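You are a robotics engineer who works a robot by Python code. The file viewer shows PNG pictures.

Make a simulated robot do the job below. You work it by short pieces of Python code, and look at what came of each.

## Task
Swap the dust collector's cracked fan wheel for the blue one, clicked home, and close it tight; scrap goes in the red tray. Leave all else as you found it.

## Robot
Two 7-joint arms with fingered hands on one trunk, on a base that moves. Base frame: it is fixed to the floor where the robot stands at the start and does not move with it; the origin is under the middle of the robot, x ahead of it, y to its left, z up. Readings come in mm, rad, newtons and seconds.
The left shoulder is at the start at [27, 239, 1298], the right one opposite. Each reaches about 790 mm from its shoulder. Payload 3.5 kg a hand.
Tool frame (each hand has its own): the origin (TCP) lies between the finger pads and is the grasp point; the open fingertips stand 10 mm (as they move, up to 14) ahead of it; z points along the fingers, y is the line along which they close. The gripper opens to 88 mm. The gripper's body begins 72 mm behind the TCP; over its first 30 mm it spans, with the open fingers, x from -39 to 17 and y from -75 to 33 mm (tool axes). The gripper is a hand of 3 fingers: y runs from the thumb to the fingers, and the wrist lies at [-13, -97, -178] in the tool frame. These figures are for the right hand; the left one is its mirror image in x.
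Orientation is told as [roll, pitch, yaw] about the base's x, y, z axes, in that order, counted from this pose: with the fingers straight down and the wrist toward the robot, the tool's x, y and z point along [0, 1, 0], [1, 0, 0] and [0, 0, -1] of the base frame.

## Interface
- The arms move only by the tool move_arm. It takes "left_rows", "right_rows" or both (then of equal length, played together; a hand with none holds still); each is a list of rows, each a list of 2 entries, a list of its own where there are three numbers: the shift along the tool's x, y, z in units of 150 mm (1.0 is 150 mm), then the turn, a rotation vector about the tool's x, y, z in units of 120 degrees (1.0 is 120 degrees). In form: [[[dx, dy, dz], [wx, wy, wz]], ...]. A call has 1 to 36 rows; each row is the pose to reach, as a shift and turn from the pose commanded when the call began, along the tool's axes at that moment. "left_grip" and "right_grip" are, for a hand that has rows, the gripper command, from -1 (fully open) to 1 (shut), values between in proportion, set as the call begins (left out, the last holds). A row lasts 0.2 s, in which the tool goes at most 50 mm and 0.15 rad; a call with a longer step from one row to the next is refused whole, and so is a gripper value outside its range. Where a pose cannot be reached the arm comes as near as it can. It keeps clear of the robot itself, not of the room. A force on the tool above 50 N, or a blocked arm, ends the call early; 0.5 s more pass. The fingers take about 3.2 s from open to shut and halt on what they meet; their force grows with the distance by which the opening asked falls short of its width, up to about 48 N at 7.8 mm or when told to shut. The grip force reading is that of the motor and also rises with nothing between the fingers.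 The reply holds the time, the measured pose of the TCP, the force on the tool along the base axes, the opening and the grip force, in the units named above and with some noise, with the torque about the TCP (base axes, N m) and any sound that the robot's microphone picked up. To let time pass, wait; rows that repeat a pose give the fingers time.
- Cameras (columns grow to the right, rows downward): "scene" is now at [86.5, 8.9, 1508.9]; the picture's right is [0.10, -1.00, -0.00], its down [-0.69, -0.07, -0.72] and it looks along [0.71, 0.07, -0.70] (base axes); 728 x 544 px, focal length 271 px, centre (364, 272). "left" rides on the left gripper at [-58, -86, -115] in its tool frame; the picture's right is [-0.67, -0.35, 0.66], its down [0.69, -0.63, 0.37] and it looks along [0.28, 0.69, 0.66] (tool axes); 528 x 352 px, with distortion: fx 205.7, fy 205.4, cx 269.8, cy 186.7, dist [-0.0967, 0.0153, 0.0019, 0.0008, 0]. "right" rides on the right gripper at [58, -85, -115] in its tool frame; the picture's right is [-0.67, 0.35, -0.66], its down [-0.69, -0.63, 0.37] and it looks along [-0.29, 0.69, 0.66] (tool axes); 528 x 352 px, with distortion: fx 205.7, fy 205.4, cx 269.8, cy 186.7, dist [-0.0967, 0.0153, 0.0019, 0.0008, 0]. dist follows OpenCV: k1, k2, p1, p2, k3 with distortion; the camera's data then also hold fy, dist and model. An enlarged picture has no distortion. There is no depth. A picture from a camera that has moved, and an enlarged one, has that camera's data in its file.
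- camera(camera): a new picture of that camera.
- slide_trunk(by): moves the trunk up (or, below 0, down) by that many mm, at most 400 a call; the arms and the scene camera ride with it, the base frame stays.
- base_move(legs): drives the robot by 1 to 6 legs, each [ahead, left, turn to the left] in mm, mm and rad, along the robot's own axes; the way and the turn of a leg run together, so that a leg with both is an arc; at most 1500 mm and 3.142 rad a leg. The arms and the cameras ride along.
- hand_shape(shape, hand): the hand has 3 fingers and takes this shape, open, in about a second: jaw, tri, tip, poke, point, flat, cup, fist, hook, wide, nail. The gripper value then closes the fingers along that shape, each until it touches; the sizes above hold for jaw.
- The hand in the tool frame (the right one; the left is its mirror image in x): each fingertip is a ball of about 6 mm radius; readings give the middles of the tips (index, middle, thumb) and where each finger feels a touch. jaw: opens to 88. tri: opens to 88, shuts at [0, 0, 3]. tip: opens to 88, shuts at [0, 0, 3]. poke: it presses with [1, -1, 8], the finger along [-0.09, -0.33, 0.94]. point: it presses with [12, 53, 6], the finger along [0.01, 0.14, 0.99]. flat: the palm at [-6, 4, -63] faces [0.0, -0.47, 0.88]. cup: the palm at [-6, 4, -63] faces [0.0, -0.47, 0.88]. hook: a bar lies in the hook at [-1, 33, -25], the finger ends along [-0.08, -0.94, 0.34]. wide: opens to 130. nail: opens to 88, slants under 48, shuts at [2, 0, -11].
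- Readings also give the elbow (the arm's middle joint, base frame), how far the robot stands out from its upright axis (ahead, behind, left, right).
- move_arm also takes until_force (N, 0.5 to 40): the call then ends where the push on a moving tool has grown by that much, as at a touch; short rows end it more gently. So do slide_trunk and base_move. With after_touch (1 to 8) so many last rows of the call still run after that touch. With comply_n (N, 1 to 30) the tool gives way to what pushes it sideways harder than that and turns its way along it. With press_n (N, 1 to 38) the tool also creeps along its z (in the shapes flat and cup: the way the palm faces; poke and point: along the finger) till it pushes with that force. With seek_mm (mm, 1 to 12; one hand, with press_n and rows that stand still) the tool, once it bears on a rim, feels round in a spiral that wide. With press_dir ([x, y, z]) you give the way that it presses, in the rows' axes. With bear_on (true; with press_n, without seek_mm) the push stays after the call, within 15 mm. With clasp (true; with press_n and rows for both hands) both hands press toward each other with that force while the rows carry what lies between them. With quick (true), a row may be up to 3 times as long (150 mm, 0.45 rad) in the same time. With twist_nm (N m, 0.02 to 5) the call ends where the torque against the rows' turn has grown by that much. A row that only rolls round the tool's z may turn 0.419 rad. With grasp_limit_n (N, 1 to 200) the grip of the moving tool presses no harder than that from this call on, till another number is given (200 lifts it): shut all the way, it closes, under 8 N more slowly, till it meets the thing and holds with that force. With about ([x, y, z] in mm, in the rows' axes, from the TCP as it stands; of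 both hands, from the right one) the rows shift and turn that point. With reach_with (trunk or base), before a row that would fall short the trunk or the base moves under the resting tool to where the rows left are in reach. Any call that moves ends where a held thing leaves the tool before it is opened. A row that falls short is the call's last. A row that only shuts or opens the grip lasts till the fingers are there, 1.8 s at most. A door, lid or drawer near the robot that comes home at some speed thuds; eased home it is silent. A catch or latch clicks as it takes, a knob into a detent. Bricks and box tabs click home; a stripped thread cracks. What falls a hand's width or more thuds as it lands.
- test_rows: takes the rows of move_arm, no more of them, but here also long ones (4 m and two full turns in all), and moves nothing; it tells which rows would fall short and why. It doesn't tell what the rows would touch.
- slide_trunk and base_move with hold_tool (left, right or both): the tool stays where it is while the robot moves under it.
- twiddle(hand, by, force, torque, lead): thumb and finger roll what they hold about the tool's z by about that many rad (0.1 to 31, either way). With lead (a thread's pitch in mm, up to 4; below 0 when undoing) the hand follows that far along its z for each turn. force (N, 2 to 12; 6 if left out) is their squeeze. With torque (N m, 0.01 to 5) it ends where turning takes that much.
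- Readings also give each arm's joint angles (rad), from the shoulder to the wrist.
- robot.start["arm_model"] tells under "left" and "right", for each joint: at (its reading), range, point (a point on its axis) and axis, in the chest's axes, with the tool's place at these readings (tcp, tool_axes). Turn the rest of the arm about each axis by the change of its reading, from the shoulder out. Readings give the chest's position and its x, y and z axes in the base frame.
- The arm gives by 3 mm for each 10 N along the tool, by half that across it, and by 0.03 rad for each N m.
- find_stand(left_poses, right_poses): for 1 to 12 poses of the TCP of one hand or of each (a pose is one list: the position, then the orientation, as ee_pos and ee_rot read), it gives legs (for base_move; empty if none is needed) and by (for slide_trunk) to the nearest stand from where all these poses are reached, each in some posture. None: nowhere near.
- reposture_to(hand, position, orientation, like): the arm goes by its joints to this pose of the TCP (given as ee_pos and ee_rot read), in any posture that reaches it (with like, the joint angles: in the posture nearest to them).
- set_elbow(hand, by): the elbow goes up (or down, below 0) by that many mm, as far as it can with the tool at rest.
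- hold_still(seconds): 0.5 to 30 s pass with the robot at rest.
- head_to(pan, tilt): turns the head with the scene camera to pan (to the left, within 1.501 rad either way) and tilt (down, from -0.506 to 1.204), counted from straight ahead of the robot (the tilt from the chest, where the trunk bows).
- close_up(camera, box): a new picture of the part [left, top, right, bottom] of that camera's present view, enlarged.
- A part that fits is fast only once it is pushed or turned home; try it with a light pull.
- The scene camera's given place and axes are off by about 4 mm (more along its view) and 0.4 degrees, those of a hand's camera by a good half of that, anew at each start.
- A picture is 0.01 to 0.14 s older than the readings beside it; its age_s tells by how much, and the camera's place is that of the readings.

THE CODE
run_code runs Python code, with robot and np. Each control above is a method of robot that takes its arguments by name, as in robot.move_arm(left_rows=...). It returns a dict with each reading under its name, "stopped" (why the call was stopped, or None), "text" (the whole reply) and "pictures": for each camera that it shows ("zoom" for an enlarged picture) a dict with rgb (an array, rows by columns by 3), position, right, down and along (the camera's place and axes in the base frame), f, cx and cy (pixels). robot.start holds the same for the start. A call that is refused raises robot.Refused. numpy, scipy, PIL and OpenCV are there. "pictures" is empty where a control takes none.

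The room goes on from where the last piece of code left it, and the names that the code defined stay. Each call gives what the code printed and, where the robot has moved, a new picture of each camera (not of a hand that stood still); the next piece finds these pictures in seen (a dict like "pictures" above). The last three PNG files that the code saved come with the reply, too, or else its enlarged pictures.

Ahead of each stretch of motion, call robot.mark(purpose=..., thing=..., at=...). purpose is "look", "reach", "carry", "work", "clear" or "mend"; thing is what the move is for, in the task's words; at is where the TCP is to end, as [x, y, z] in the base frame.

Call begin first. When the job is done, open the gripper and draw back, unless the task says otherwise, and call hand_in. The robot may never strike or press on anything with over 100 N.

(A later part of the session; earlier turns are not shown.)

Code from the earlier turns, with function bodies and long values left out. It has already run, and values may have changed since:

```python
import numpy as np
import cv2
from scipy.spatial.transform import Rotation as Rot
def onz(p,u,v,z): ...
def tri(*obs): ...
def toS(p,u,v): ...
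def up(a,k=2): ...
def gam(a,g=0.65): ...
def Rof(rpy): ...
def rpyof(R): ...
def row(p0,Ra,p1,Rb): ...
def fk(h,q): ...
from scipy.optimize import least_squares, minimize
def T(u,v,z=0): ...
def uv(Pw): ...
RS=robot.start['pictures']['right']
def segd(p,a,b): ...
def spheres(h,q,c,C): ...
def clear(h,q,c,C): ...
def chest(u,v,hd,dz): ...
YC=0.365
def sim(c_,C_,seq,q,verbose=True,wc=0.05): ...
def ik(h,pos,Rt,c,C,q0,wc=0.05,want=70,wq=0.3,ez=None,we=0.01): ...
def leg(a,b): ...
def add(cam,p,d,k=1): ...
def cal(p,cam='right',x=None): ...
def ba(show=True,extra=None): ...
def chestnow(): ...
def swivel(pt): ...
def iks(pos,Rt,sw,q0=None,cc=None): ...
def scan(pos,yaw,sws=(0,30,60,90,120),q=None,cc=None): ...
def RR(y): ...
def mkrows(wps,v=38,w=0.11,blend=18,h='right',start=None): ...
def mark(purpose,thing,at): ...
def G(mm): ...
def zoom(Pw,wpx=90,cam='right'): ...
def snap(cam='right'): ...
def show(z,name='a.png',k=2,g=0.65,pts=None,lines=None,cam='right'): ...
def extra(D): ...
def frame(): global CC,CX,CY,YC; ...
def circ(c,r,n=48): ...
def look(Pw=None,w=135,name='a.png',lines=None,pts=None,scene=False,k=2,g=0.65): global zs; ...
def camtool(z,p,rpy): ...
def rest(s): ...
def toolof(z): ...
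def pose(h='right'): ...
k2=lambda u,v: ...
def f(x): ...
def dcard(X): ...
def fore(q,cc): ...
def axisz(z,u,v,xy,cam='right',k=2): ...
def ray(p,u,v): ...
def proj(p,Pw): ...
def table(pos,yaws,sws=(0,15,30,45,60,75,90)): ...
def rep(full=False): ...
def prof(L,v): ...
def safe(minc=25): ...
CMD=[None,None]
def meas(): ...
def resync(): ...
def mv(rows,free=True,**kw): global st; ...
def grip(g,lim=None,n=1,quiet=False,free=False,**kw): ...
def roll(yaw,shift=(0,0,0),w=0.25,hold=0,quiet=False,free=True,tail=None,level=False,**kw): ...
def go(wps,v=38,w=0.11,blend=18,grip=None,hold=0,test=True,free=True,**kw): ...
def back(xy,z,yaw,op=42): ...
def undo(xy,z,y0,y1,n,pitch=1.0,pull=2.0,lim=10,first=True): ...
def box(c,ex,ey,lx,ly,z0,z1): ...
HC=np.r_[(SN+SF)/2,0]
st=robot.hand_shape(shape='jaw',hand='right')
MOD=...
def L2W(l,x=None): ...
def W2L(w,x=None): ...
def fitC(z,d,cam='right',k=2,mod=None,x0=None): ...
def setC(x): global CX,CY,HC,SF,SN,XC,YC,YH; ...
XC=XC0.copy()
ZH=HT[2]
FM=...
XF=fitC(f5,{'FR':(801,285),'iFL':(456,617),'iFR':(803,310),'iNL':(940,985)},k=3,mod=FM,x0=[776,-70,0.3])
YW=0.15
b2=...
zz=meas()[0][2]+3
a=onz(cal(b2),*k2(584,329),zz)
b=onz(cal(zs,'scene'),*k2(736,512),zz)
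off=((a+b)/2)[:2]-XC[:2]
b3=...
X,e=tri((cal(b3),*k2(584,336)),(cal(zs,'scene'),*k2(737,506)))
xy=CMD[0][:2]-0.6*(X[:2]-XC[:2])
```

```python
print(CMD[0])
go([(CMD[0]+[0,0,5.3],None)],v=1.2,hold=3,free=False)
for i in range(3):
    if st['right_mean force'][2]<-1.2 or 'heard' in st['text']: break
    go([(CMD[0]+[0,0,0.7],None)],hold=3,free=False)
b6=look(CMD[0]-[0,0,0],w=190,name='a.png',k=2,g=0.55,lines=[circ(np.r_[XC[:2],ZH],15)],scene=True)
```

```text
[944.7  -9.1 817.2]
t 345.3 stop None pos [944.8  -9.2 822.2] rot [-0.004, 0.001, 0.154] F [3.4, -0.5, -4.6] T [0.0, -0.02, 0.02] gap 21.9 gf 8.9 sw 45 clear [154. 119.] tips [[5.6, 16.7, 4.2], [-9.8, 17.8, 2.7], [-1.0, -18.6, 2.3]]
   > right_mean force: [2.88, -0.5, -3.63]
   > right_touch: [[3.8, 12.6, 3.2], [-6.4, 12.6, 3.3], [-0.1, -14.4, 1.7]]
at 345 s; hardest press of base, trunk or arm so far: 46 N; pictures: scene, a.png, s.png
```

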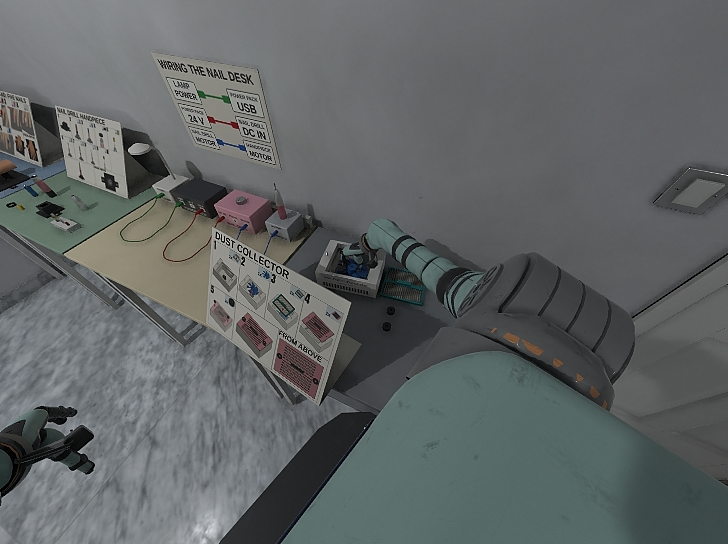

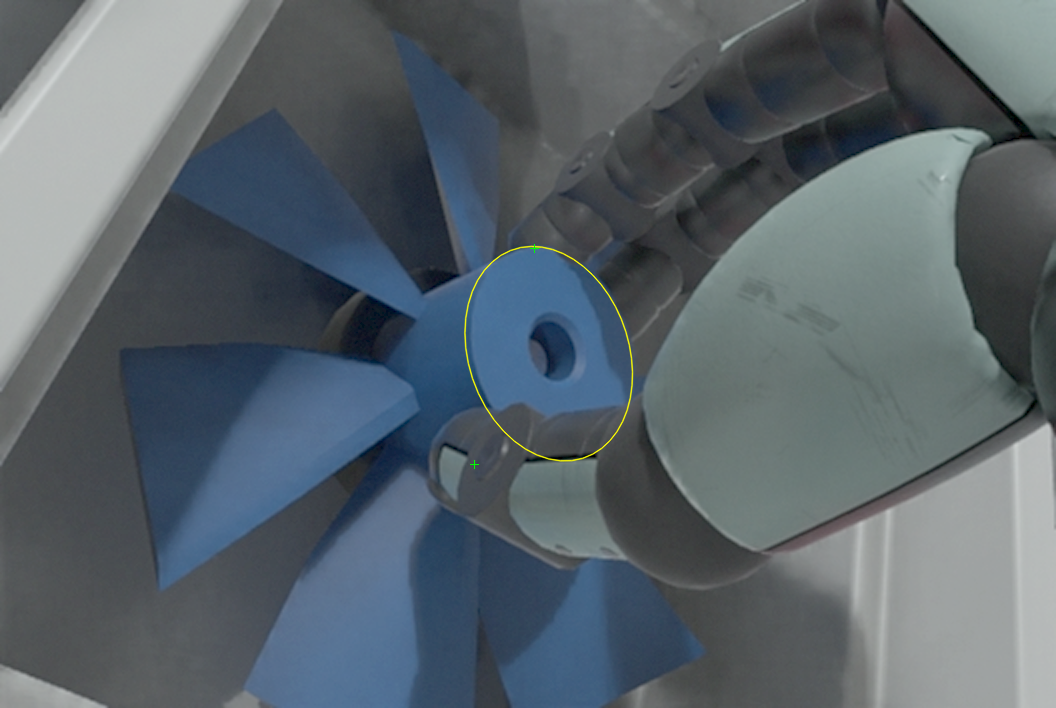

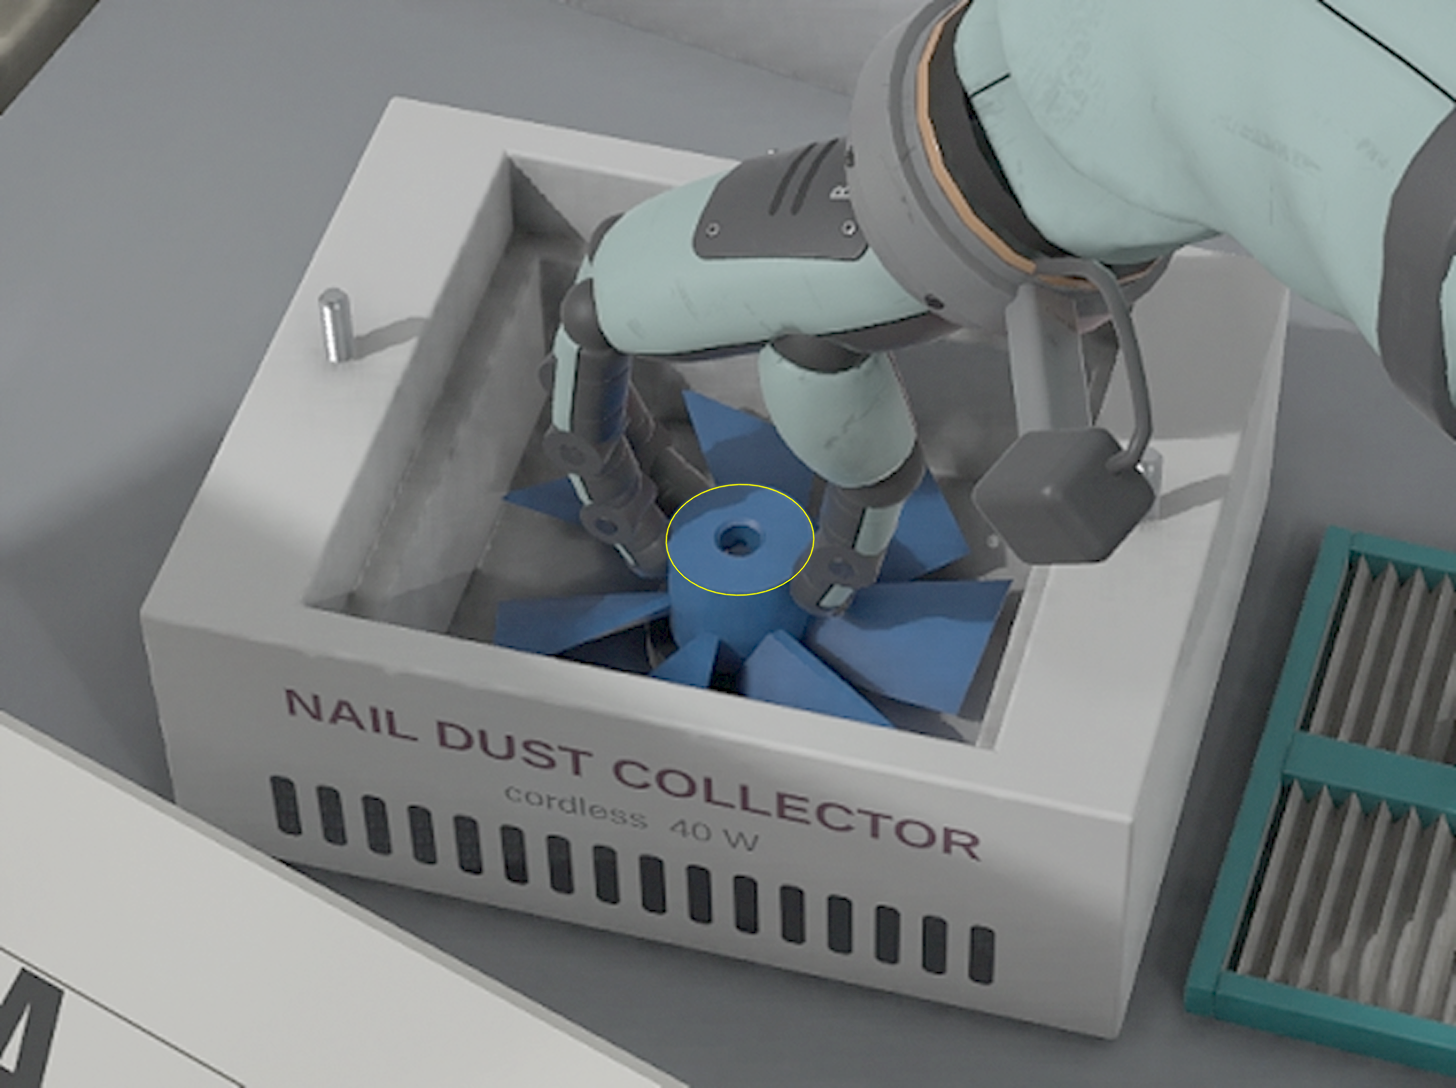

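```python
mark('clear','blue fan wheel',np.r_[CMD[0][:2],900])
go([(CMD[0]+[0,0,-1.5],None)],grip=G(42),hold=4)
YFg=XF[2]-np.pi/2+0.03;RF=Rof([0,0,YFg])
tFi=np.r_[XF[:2],799.8]+RF@np.array([1.0,0,0])
mark('reach','filter handle',tFi)
c=CMD[0].copy()
go([(np.r_[c[:2],895],YW),(np.r_[c[:2]-[25,10],912],YW-0.15),(np.r_[tFi[:2]+[12,5],905],YFg+0.2),(tFi+[0,0,70],YFg),(tFi+[0,0,18],YFg)],v=34,blend=14);safe()
f6=look(np.r_[XF[:2],792]+CX*15,w=440,name='b.png',k=3,pts=[L2W(v,XF) for v in FM.values()])
snap('scene');s11=zoom(L2W([0,0,835]),95,'scene');show(s11,'a.png',cam='scene',g=0.5,pts=[L2W(MOD[k]) for k in ('studN','studF')],lines=[circ(np.r_[XC[:2],ZH],15)])
```

```text
t 346.7 stop None pos [943.4  -9.2 821.6] rot [-0.005, 0.003, 0.154] F [-0.7, -0.1, -0.2] T [-0.03, -0.05, 0.02] gap 40.2 gf 0.1 sw 45 clear [153. 119.] tips [[5.2, 27.0, 4.2], [-10.4, 27.2, 3.4], [0.1, -27.4, 2.5]]
   > right_mean force: [0.18, 0.04, -0.63]
t 350.6 stop None pos [777.4 -66.9 816.6] rot [0.003, 0.005, -1.244] F [0.3, -0.1, 0.8] T [-0.01, 0.02, 0.03] gap 40.8 gf 0.0 sw 38 clear [161.  84.] tips [[5.2, 27.0, 4.2], [-10.4, 27.2, 3.4], [0.1, -27.4, 2.5]]
at 351 s; hardest press of base, trunk or arm so far: 46 N; pictures: scene, right, b.png, a.png
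```

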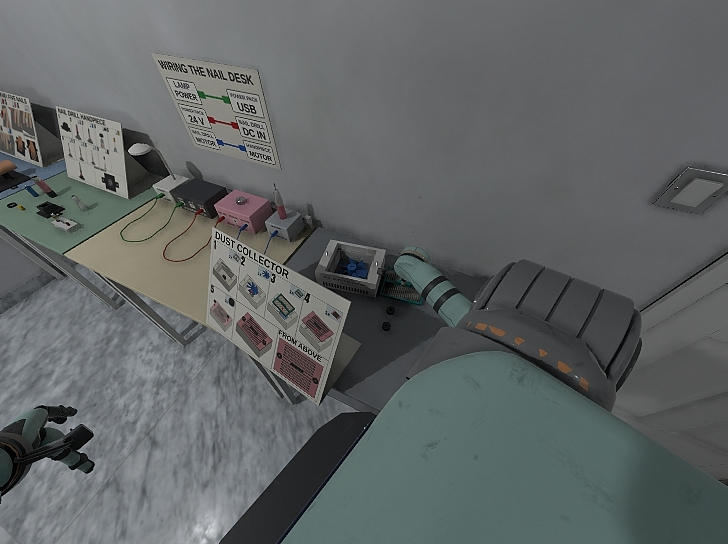

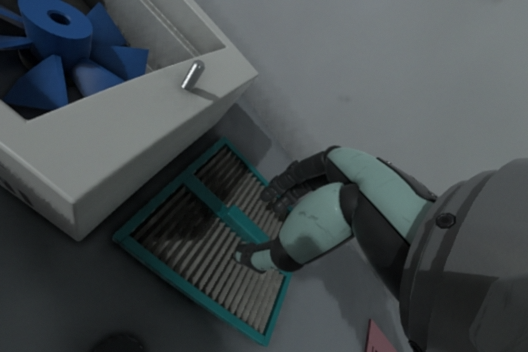

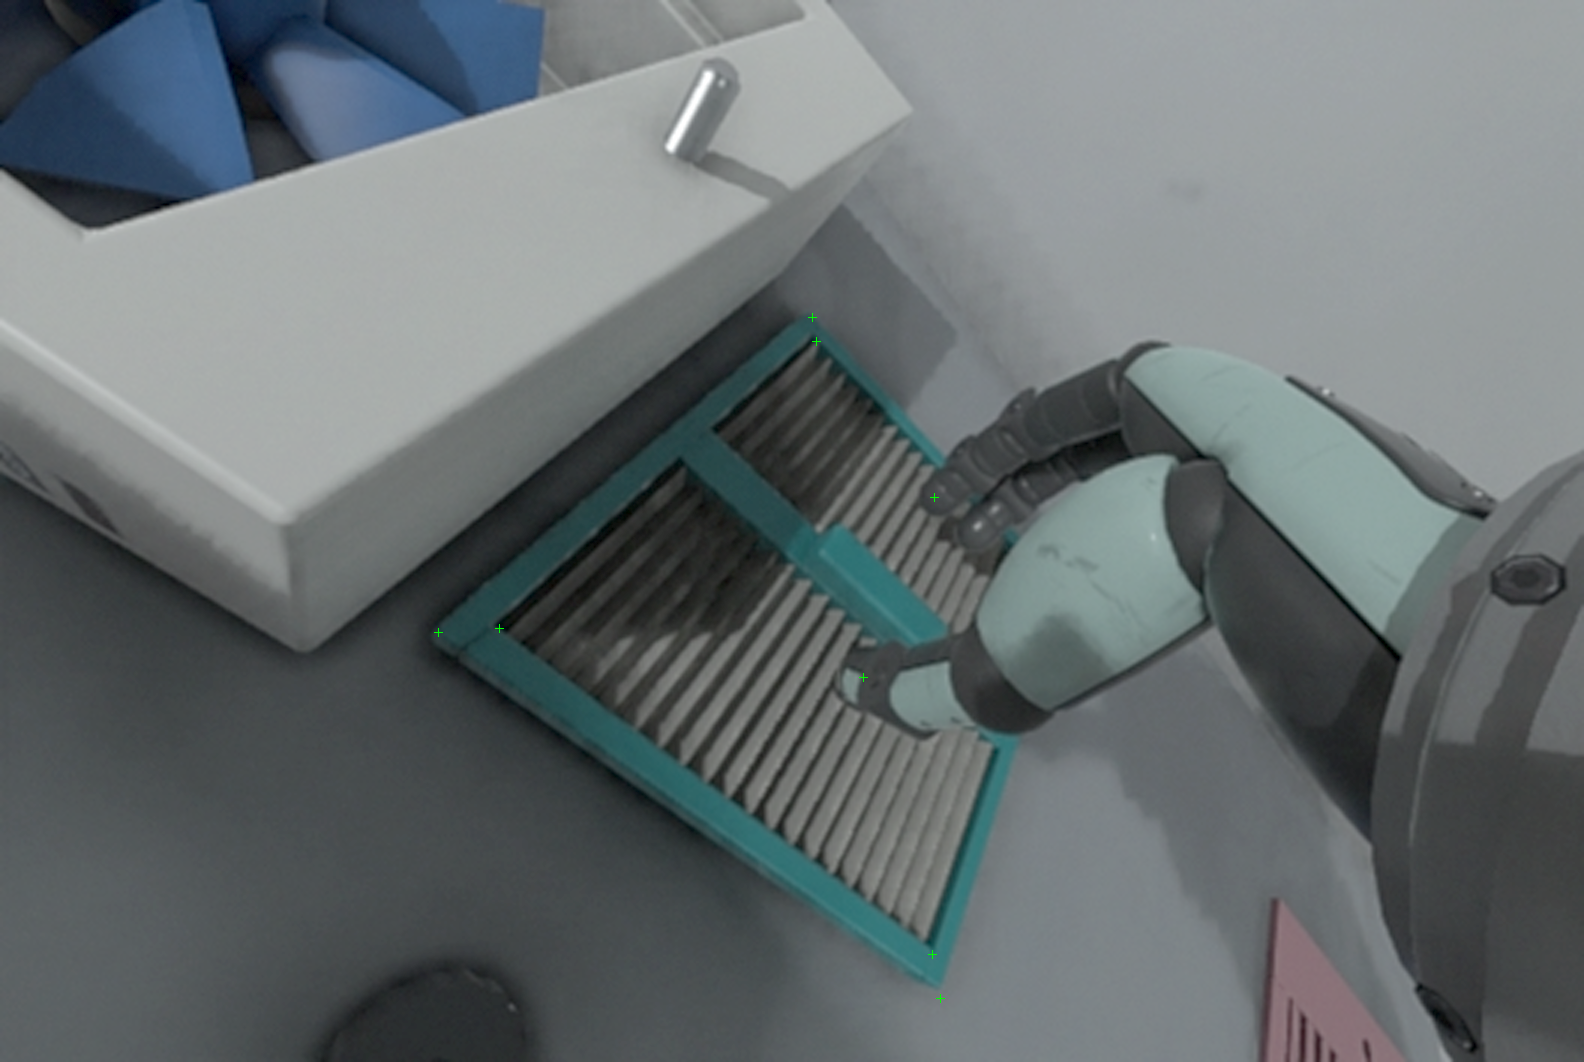

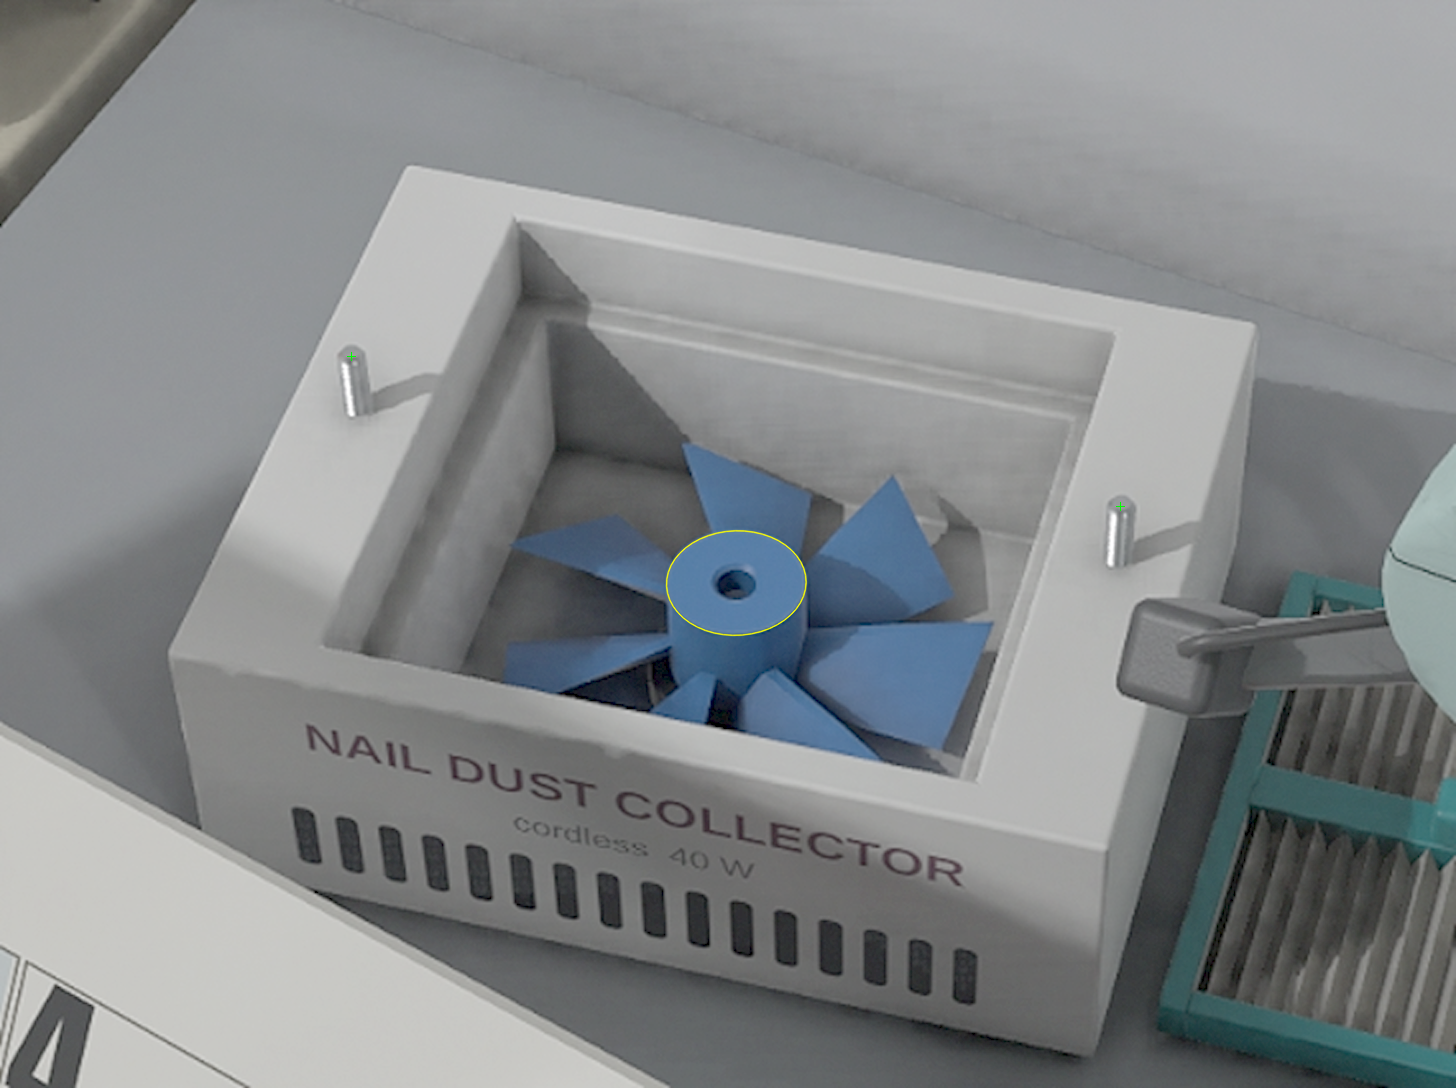

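```python
xs=fitC(s11,{'hFR':(408,165),'hNR':(1257,325),'hFL':(168,654),'hNL':(1106,849),'studF':(351,354),'studN':(1121,504)},'scene');setC(xs)
print('hub top',axisz(s11,736,583,XC[:2],'scene'))
XF=fitC(f6,{'FR':(813,318),'iFL':(497,627),'iFR':(816,340),'iNL':(929,948)},k=3,mod=FM,x0=XF)
tFi=np.r_[XF[:2],799.8]+RF@np.array([1.0,0,0])
go([(tFi,YFg)],v=3,until_force=2,grip=G(28))
grip(1,lim=14,n=2)
f7=look(np.r_[XF[:2],792]+CX*15,w=440,name='a.png',k=3,pts=[L2W(v,XF) for v in FM.values()])
mark('carry','filter',HC+[0,0,853])
c=CMD[0].copy()
go([(c-CX*4+[0,0,40],None),(c-CX*4+[0,0,112],None)],v=22,blend=8);safe()
f8=look(CMD[0]+CX*5-[0,0,10],w=420,name='b.png',k=3)
```

```text
scene [944.5 -10.5] 0.3372 [-2.2  0.2  3.2 -0.2 -3.5 -3.   2.5 -1.5  0.5  2.1 -0.7  1.9]
hub top [944.5 -10.5 824.9]
right [776.  -68.5] 0.2963 [-1.8 -2.9  1.  -1.8 -0.6 -0.6  2.8  3.7]
t 353.0 stop None pos [776.8 -68.3 800.9] rot [0.002, 0.005, -1.247] F [-0.4, -0.1, 0.0] T [0.03, -0.01, 0.04] gap 28.6 gf 0.1 sw 38 clear [166.  83.] tips [[5.4, 20.1, 3.2], [-10.2, 19.9, 2.6], [-0.1, -19.7, 2.6]]
t 354.9 stop None pos [775.8 -67.7 801.4] rot [0.001, 0.004, -1.246] F [0.5, -0.9, 1.1] T [-0.01, 0.0, 0.02] gap 6.4 gf 13.9 sw 38 clear [166.  82.] tips [[4.9, 7.9, 3.4], [-9.4, 8.0, 4.1], [0.8, -11.8, 1.4]]
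   > right_mean force: [0.2, -0.13, 0.28]
   > right_touch: [[4.3, 5.0, 3.2], [-9.1, 4.4, 3.9], [0.2, -6.8, 1.8]]
t 356.8 stop None pos [772.7 -69.7 912.4] rot [0.001, 0.004, -1.245] F [-0.2, -0.4, -0.7] T [-0.03, 0.0, 0.02] gap 6.3 gf 14.2 sw 34 clear [162.  83.] tips [[4.5, 8.0, 2.8], [-7.7, 7.9, 4.5], [0.8, -11.8, 1.4]]
   > right_touch: [[4.0, 5.6, 2.8], [-8.1, 4.2, 3.6], [0.2, -7.2, 1.7]]
at 357 s; hardest press of base, trunk or arm so far: 46 N; pictures: scene, right, a.png, b.png
```

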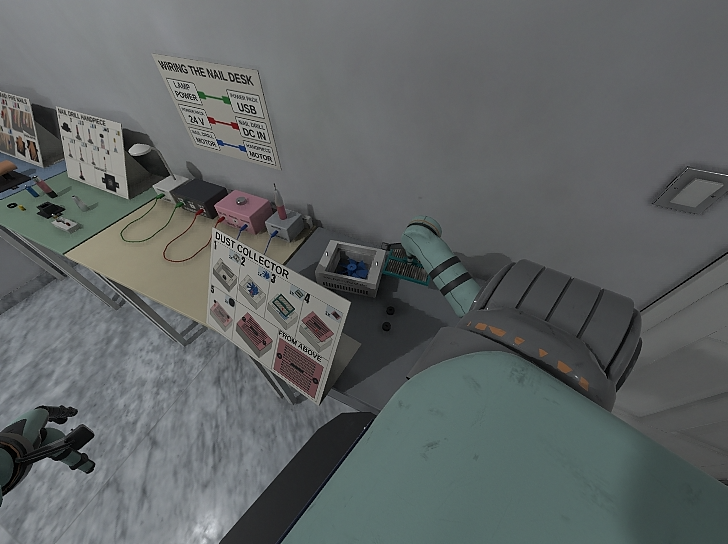

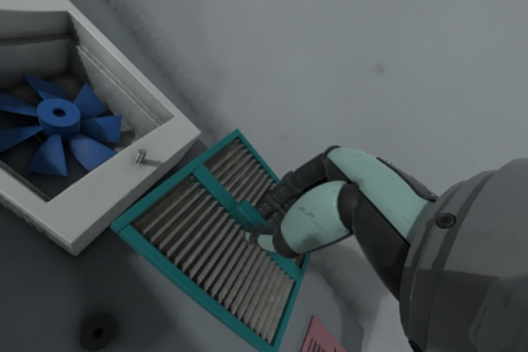

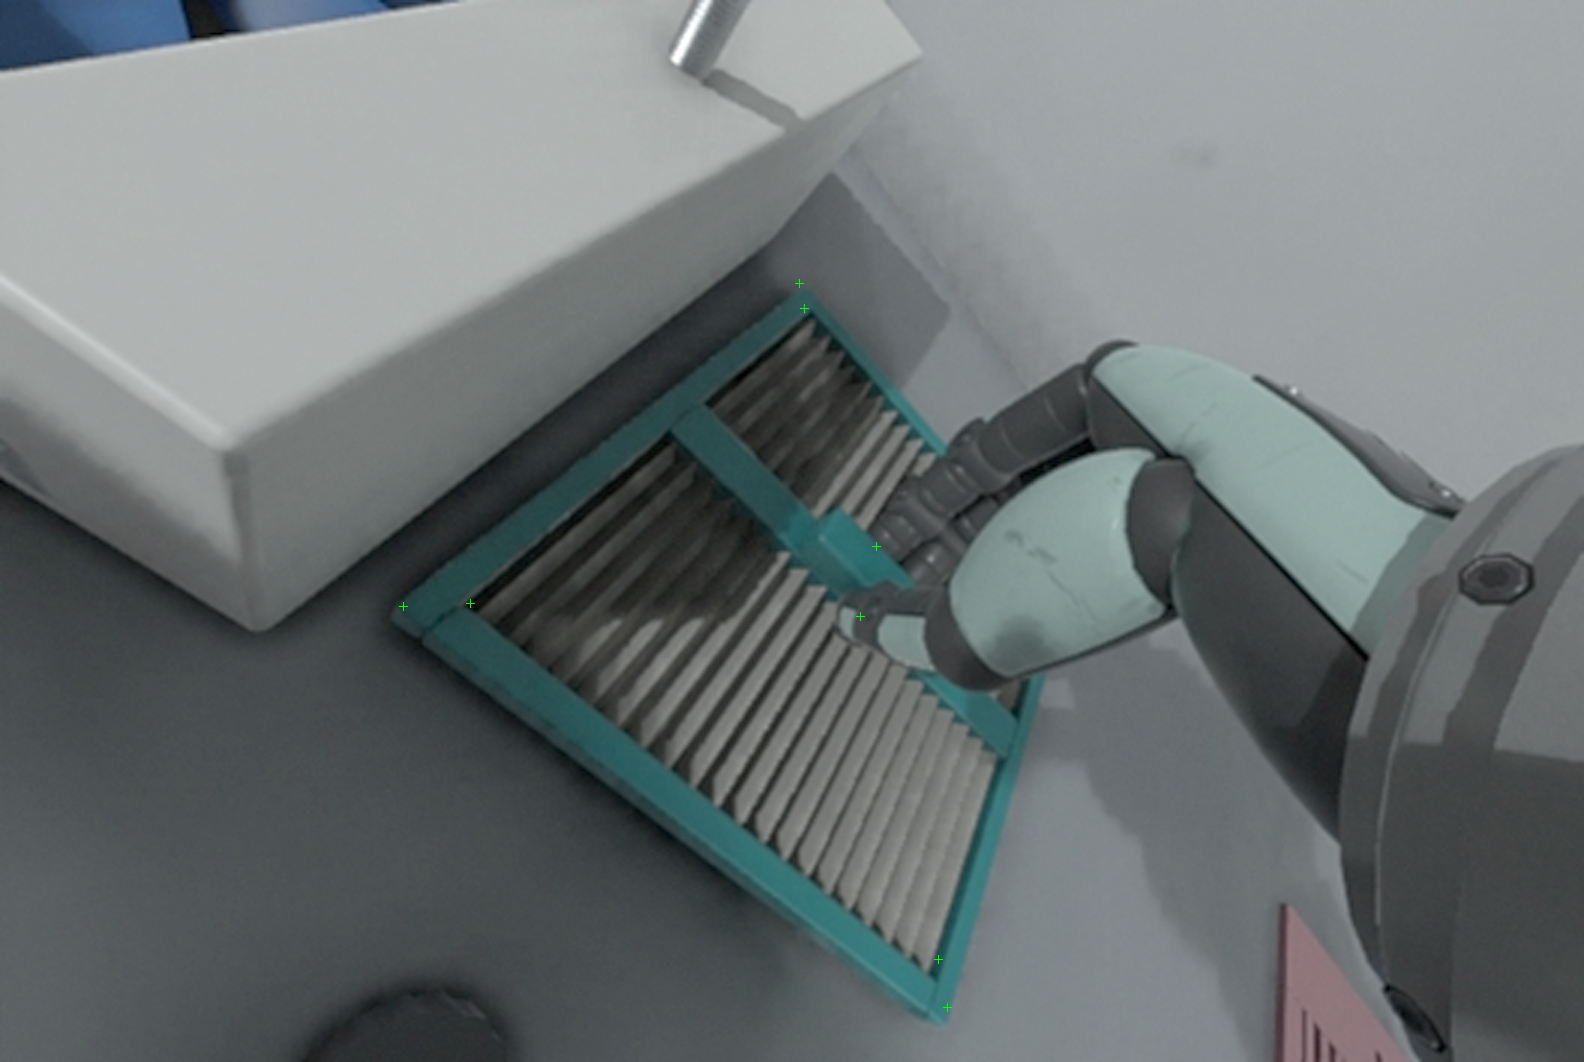

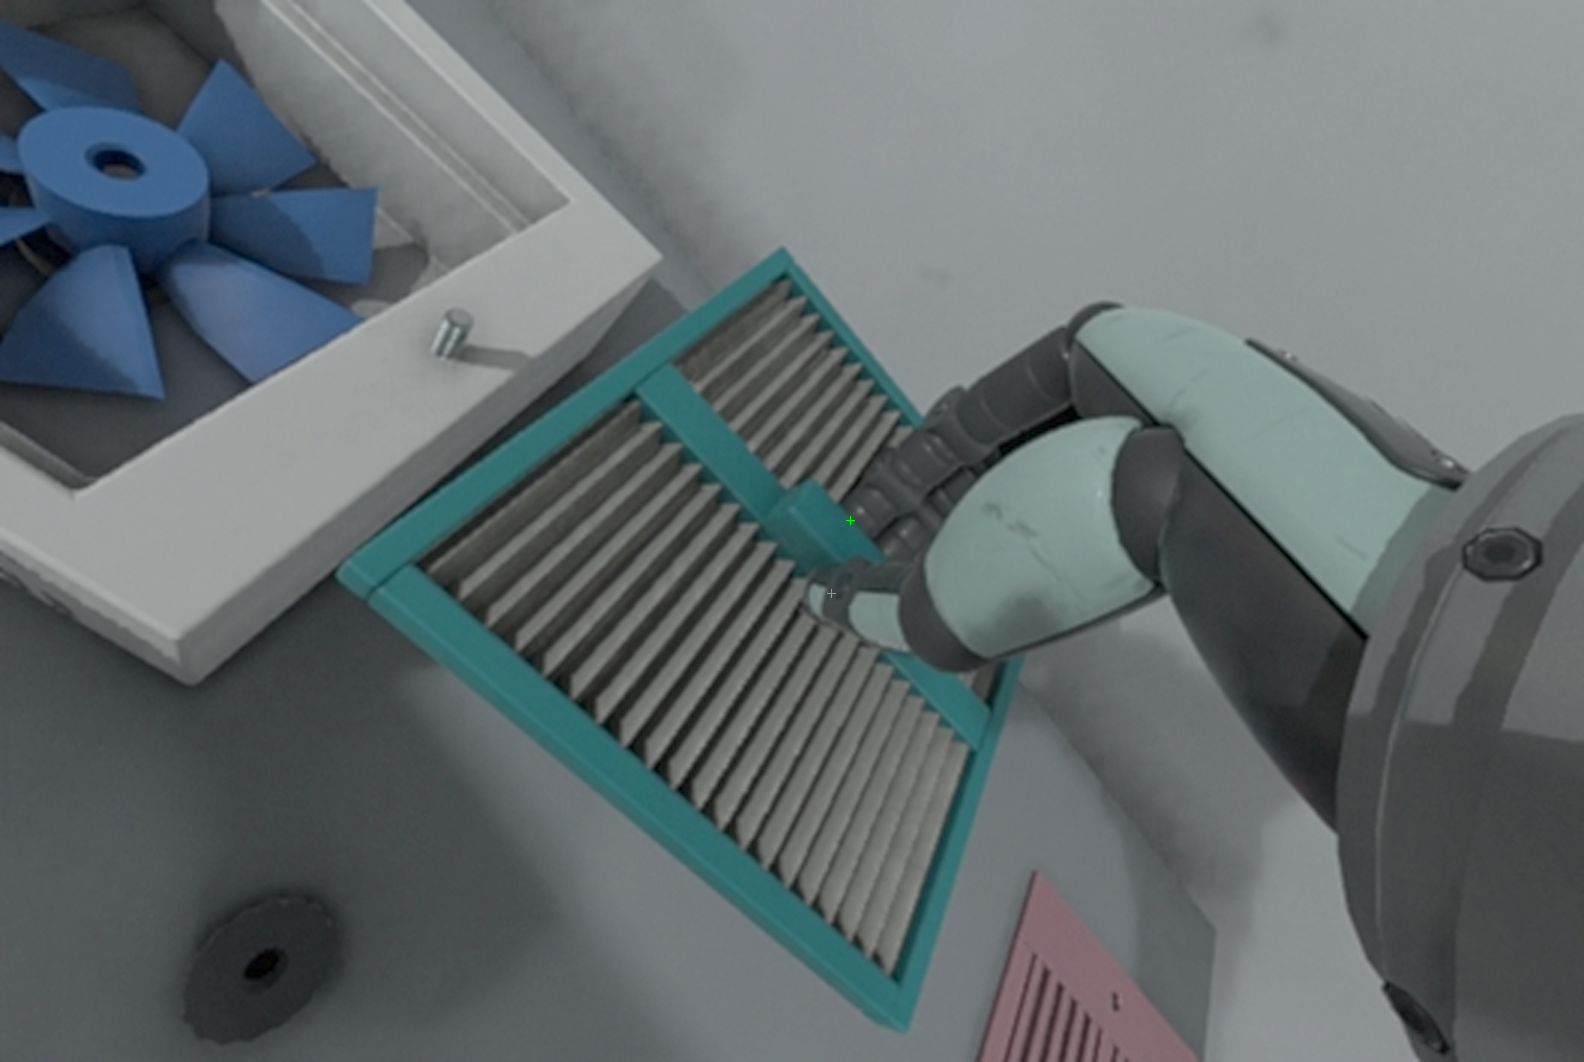

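```python
from scipy.ndimage import map_coordinates, gaussian_filter
def feat(z,kind):
    a=z['rgb'].astype(float);R_,G_,B_=a[...,0],a[...,1],a[...,2]
    if kind=='teal': return np.clip(((G_-R_)/(G_+R_+8)-0.2)/0.3,0,1)
    return np.clip(((R_-G_)/(G_+R_+8)-0.06)/0.1,0,1)
HANDP=[(236,232),(248,224),(252,204),(268,184),(300,156),(330,142),(528,120),(528,352),(396,352),(350,244),(318,258),(290,266),(262,256),(240,250)]
def handmask(z,Pw):
    full=dict(z);full.update(f=205.7,fy=205.4,cx=269.8,cy=186.7,dist=RS['dist']);uv_=proj(cal(full),Pw)
    m=np.zeros((352,528),np.uint8);cv2.fillPoly(m,[np.array(HANDP,np.int32)],1)
    return map_coordinates(m,[uv_[:,1],uv_[:,0]],order=0,cval=1)>0
def track(zref,xref,ztop,half,znew,kind,t0=None):
    gx,gy=np.meshgrid(np.arange(-half[0]-4,half[0]+4,0.8),np.arange(-half[1]-4,half[1]+4,0.8));Lp=np.c_[gx.ravel(),gy.ravel(),0*gx.ravel()]
    Rr=Rot.from_euler('z',xref[2]).as_matrix();tr=np.r_[xref[:2],ztop];Wp=Lp@Rr.T+tr
    u0=proj(cal(zref),Wp);ok=~handmask(zref,Wp)&(u0[:,0]>3)&(u0[:,0]<524)&(u0[:,1]>3)&(u0[:,1]<348);Lp=Lp[ok];u0=u0[ok]
    p0,R0_=toolof(zref);p1,R1_=toolof(znew)
    Ri,ti=(R0_.T@Rr,R0_.T@(tr-p0)) if t0 is None else t0
    Ri=R1_@Ri;ti=p1+R1_@ti;zc_=cal(znew);x=np.zeros(6)
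    M=np.stack([zc_['right'],zc_['down'],zc_['along']],1)
    for sg in (5,2.5,1.2):
        A=map_coordinates(gaussian_filter(feat(zref,kind),sg),[u0[:,1],u0[:,0]],order=1);B=gaussian_filter(feat(znew,kind),sg*znew['f']/zref['f'])
        def uvf(x):
            c=(Lp@(Rot.from_rotvec(x[3:]/100).as_matrix()@Ri).T+ti+x[:3]-zc_['position'])@M
            return c[:,:2]/c[:,2:]*zc_['f']+[zc_['cx']-.5,zc_['cy']-.5]
        u=uvf(x);vis=(u[:,0]>4)&(u[:,0]<523)&(u[:,1]>4)&(u[:,1]<347)
        def f(x):
            u=uvf(x);return (map_coordinates(B,[u[:,1],u[:,0]],order=1,mode='nearest')-A)[vis]
        J=lambda x: np.stack([(f(x+0.05*e)-f(x-0.05*e))/0.1 for e in np.eye(6)],1)
        s=least_squares(f,x,jac=J,loss='soft_l1',f_scale=0.15,max_nfev=30);x=s.x
    Rw=Rot.from_rotvec(x[3:]/100).as_matrix()@Ri;tw=ti+x[:3]
    print('rms',round(np.sqrt(np.mean(s.fun**2)),3),'world',tw,Rot.from_matrix(Rw).as_euler('xyz').round(3).tolist(),'in tool',R1_.T@(tw-p1))
    return R1_.T@Rw,R1_.T@(tw-p1)
def rect(z,ih,hx,hy,dz=0):
    p,R=toolof(z);return [p+R@(ih[1]+ih[0]@np.array([a*hx,b*hy,dz])) for a,b in ((1,1),(1,-1),(-1,-1),(-1,1),(1,1))]
XF7=fitC(f7,{'FR':(806,286),'iFL':(466,607),'iFR':(809,311),'iNL':(937,982)},k=3,mod=FM,x0=XF)
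for u in [(806,286),(809,311),(705,402),(671,434),(466,607),(937,982),(1003,760),(1017,722),(424,631),(947,1020)]: print(W2L(onz(cal(f7),(u[0]+.5)/3-.5,(u[1]+.5)/3-.5,790.6),XF7))
IH=track(f7,XF7,790.6,(66.6,62.6),f8,'teal')
show(f8,'b.png',k=3,lines=[rect(f8,IH,66.6,62.6),rect(f8,IH,60.3,56.5)])
snap('scene');zs=zoom(CMD[0],90,'scene');show(zs,'s.png',cam='scene',lines=[rect(f8,IH,66.6,62.6),rect(f8,IH,60.3,56.5)])
```

```text
right [774.1 -66.9] 0.2761 [-2.3  4.8  0.6  0.3 -0.9  5.1 -4.1 -4.5]
[ 67.3 -64.8 790.6]
[ 61.2 -58.3 790.6]
[ 60.7  -8.1 790.6]
[ 60.1   4.8 790.6]
[ 60.4  56.5 790.6]
[-61.8  56.7 790.6]
[-61.1   5.4 790.6]
[-61.9  -6.9 790.6]
[ 61.8  62.8 790.6]
[-67.6  61.1 790.6]
rms 0.154 world [771.2 -68.1 902.3] [0.013, -0.031, 0.25] in tool [-0.9 -2.  10.1]
at 357 s; hardest press of base, trunk or arm so far: 46 N; pictures: b.png, s.png
```

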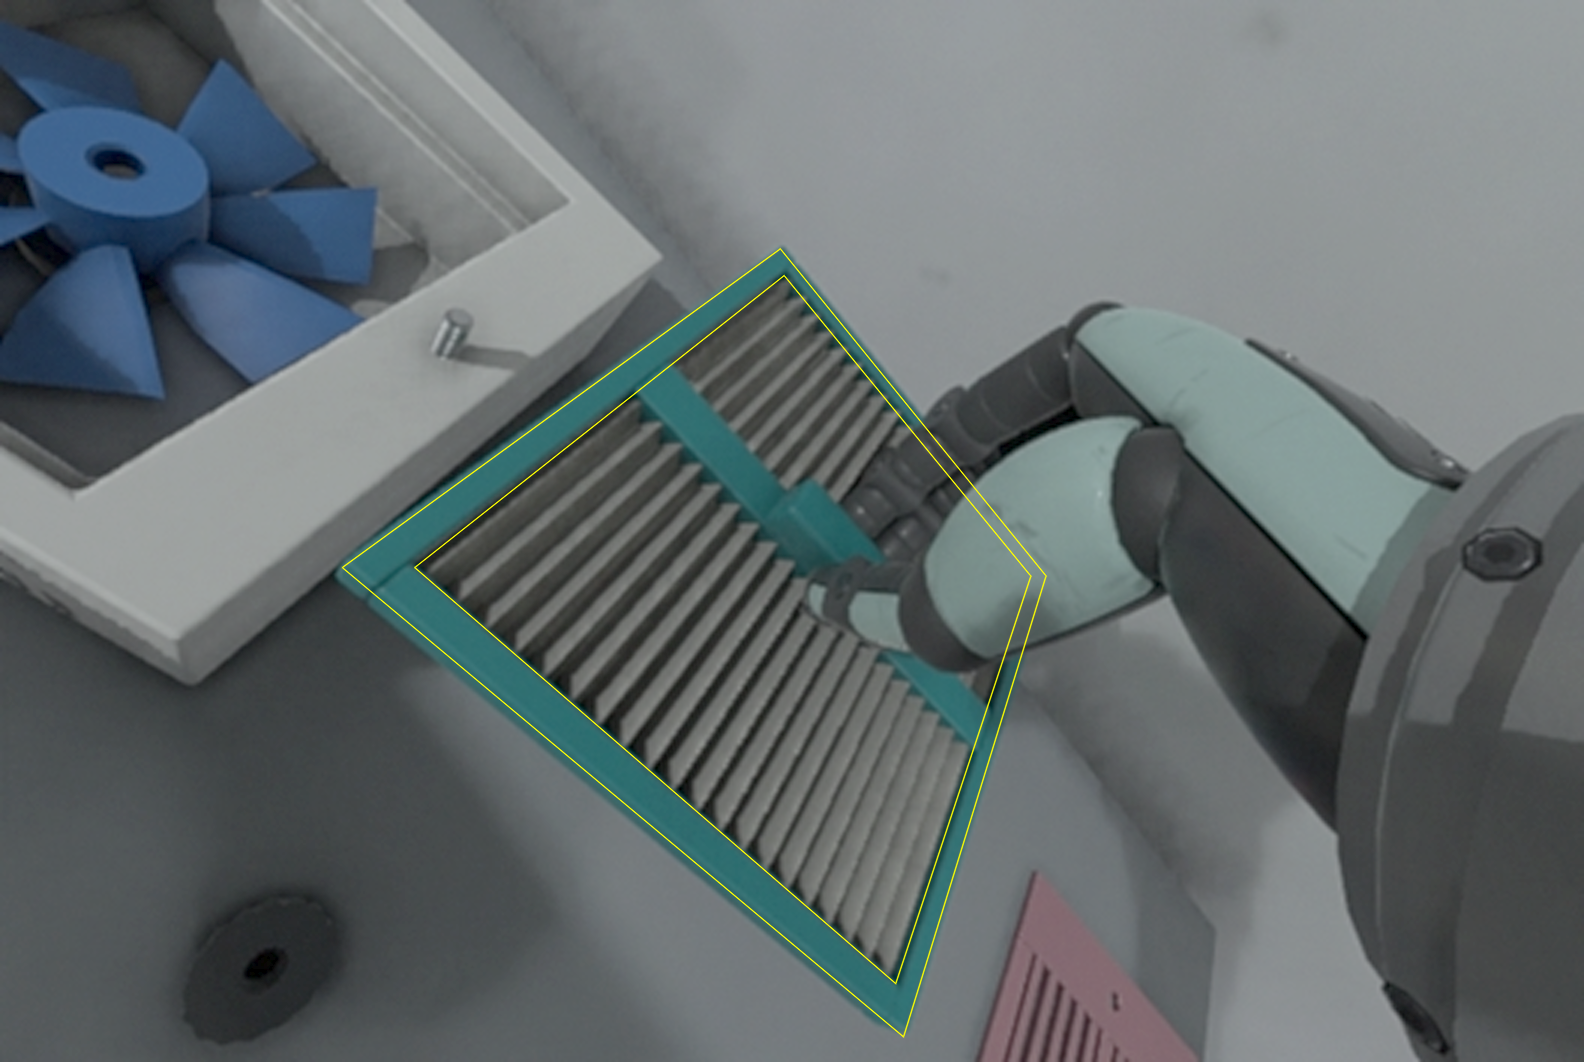

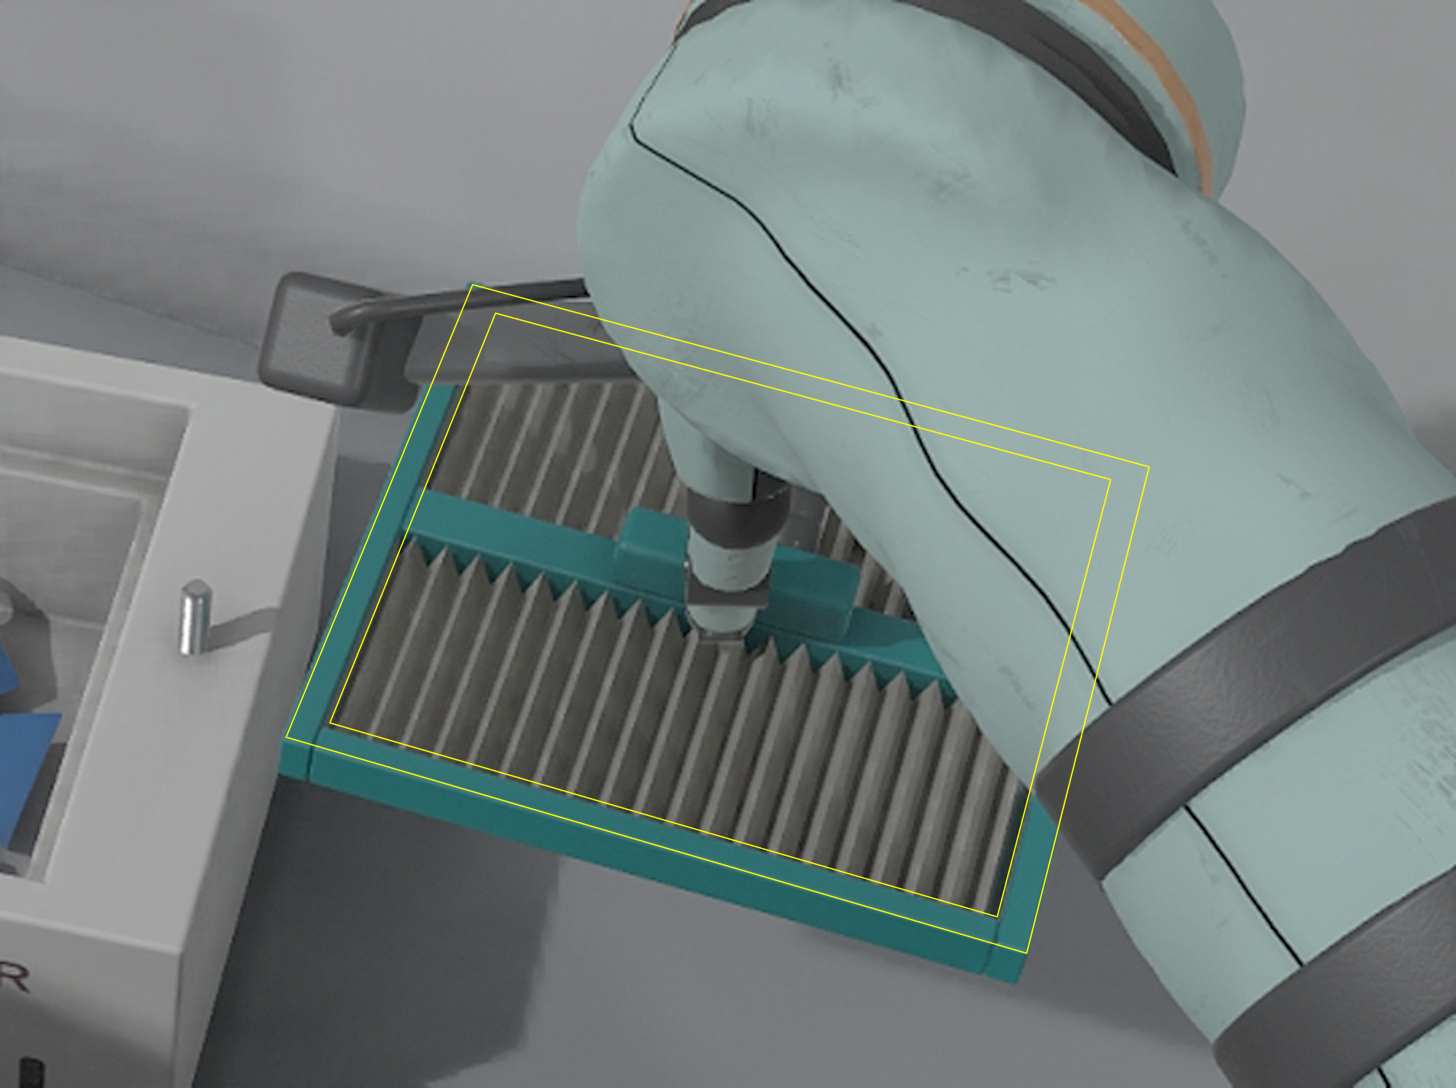

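```python
def tool_for(ih,z,d=(0,0,0),yaw=None):
    R=Rot.from_euler('z',YC if yaw is None else yaw).as_matrix()@ih[0].T;return L2W([d[0],d[1],z])-R@ih[1],R
p1,Rt=tool_for(IH,900);p2,_=tool_for(IH,868.5)
go([(p1+[-20,-5,2],Rt),(p1-[0,0,8],Rt)],v=28,blend=8);safe(50)
go([(p2,Rt)],v=6,until_force=2);safe(40)
f9=look(CMD[0]+CX*10-[0,0,10],w=420,name='a.png',k=3)
IH=track(f7,XF7,790.6,(66.6,62.6),f9,'teal',IH)
REC=box(HC,CX,CY,136,129,856.8,856.8)[:1]
show(f9,'a.png',k=3,lines=[rect(f9,IH,60.3,56.5)]+REC,pts=[L2W(MOD[k]) for k in ('studN','studF')])
snap('scene');zs=zoom(CMD[0]-[0,0,15],90,'scene');show(zs,'s.png',cam='scene',lines=[rect(f9,IH,60.3,56.5)]+REC,pts=[L2W(MOD[k]) for k in ('studN','studF')])
print(XC.round(3).tolist())
```

```text
t 359.0 stop None pos [946.6  -9.7 902.7] rot [-0.033, -0.003, -1.162] F [0.4, 0.8, 0.4] T [0.0, -0.01, 0.01] gap 5.5 gf 14.1 sw 23 clear [ 65. 112.] tips [[4.2, 8.1, 3.2], [-7.7, 7.9, 4.5], [-0.1, -11.6, 2.1]]
   > right_touch: [[4.9, 4.8, 3.6], [-7.2, 3.1, 3.9], [0.7, -7.5, 2.8]]
t 360.6 stop None pos [945.9 -12.6 878.4] rot [-0.033, -0.005, -1.163] F [0.2, -0.4, -0.6] T [0.06, 0.03, 0.0] gap 5.5 gf 14.2 sw 24 clear [ 66. 110.] tips [[4.2, 8.1, 3.2], [-8.4, 6.6, 3.9], [-0.1, -11.6, 2.1]]
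   > right_touch: [[4.9, 5.1, 3.2], [-8.3, 4.0, 4.2], [-0.1, -8.1, 3.9]]
rms 0.149 world [943.8 -11.4 867.9] [0.007, 0.01, 0.348] in tool [-1.1 -1.9 10.5]
[944.52, -10.482, 0.337]
at 361 s; hardest press of base, trunk or arm so far: 46 N; pictures: scene, right, a.png, s.png
```

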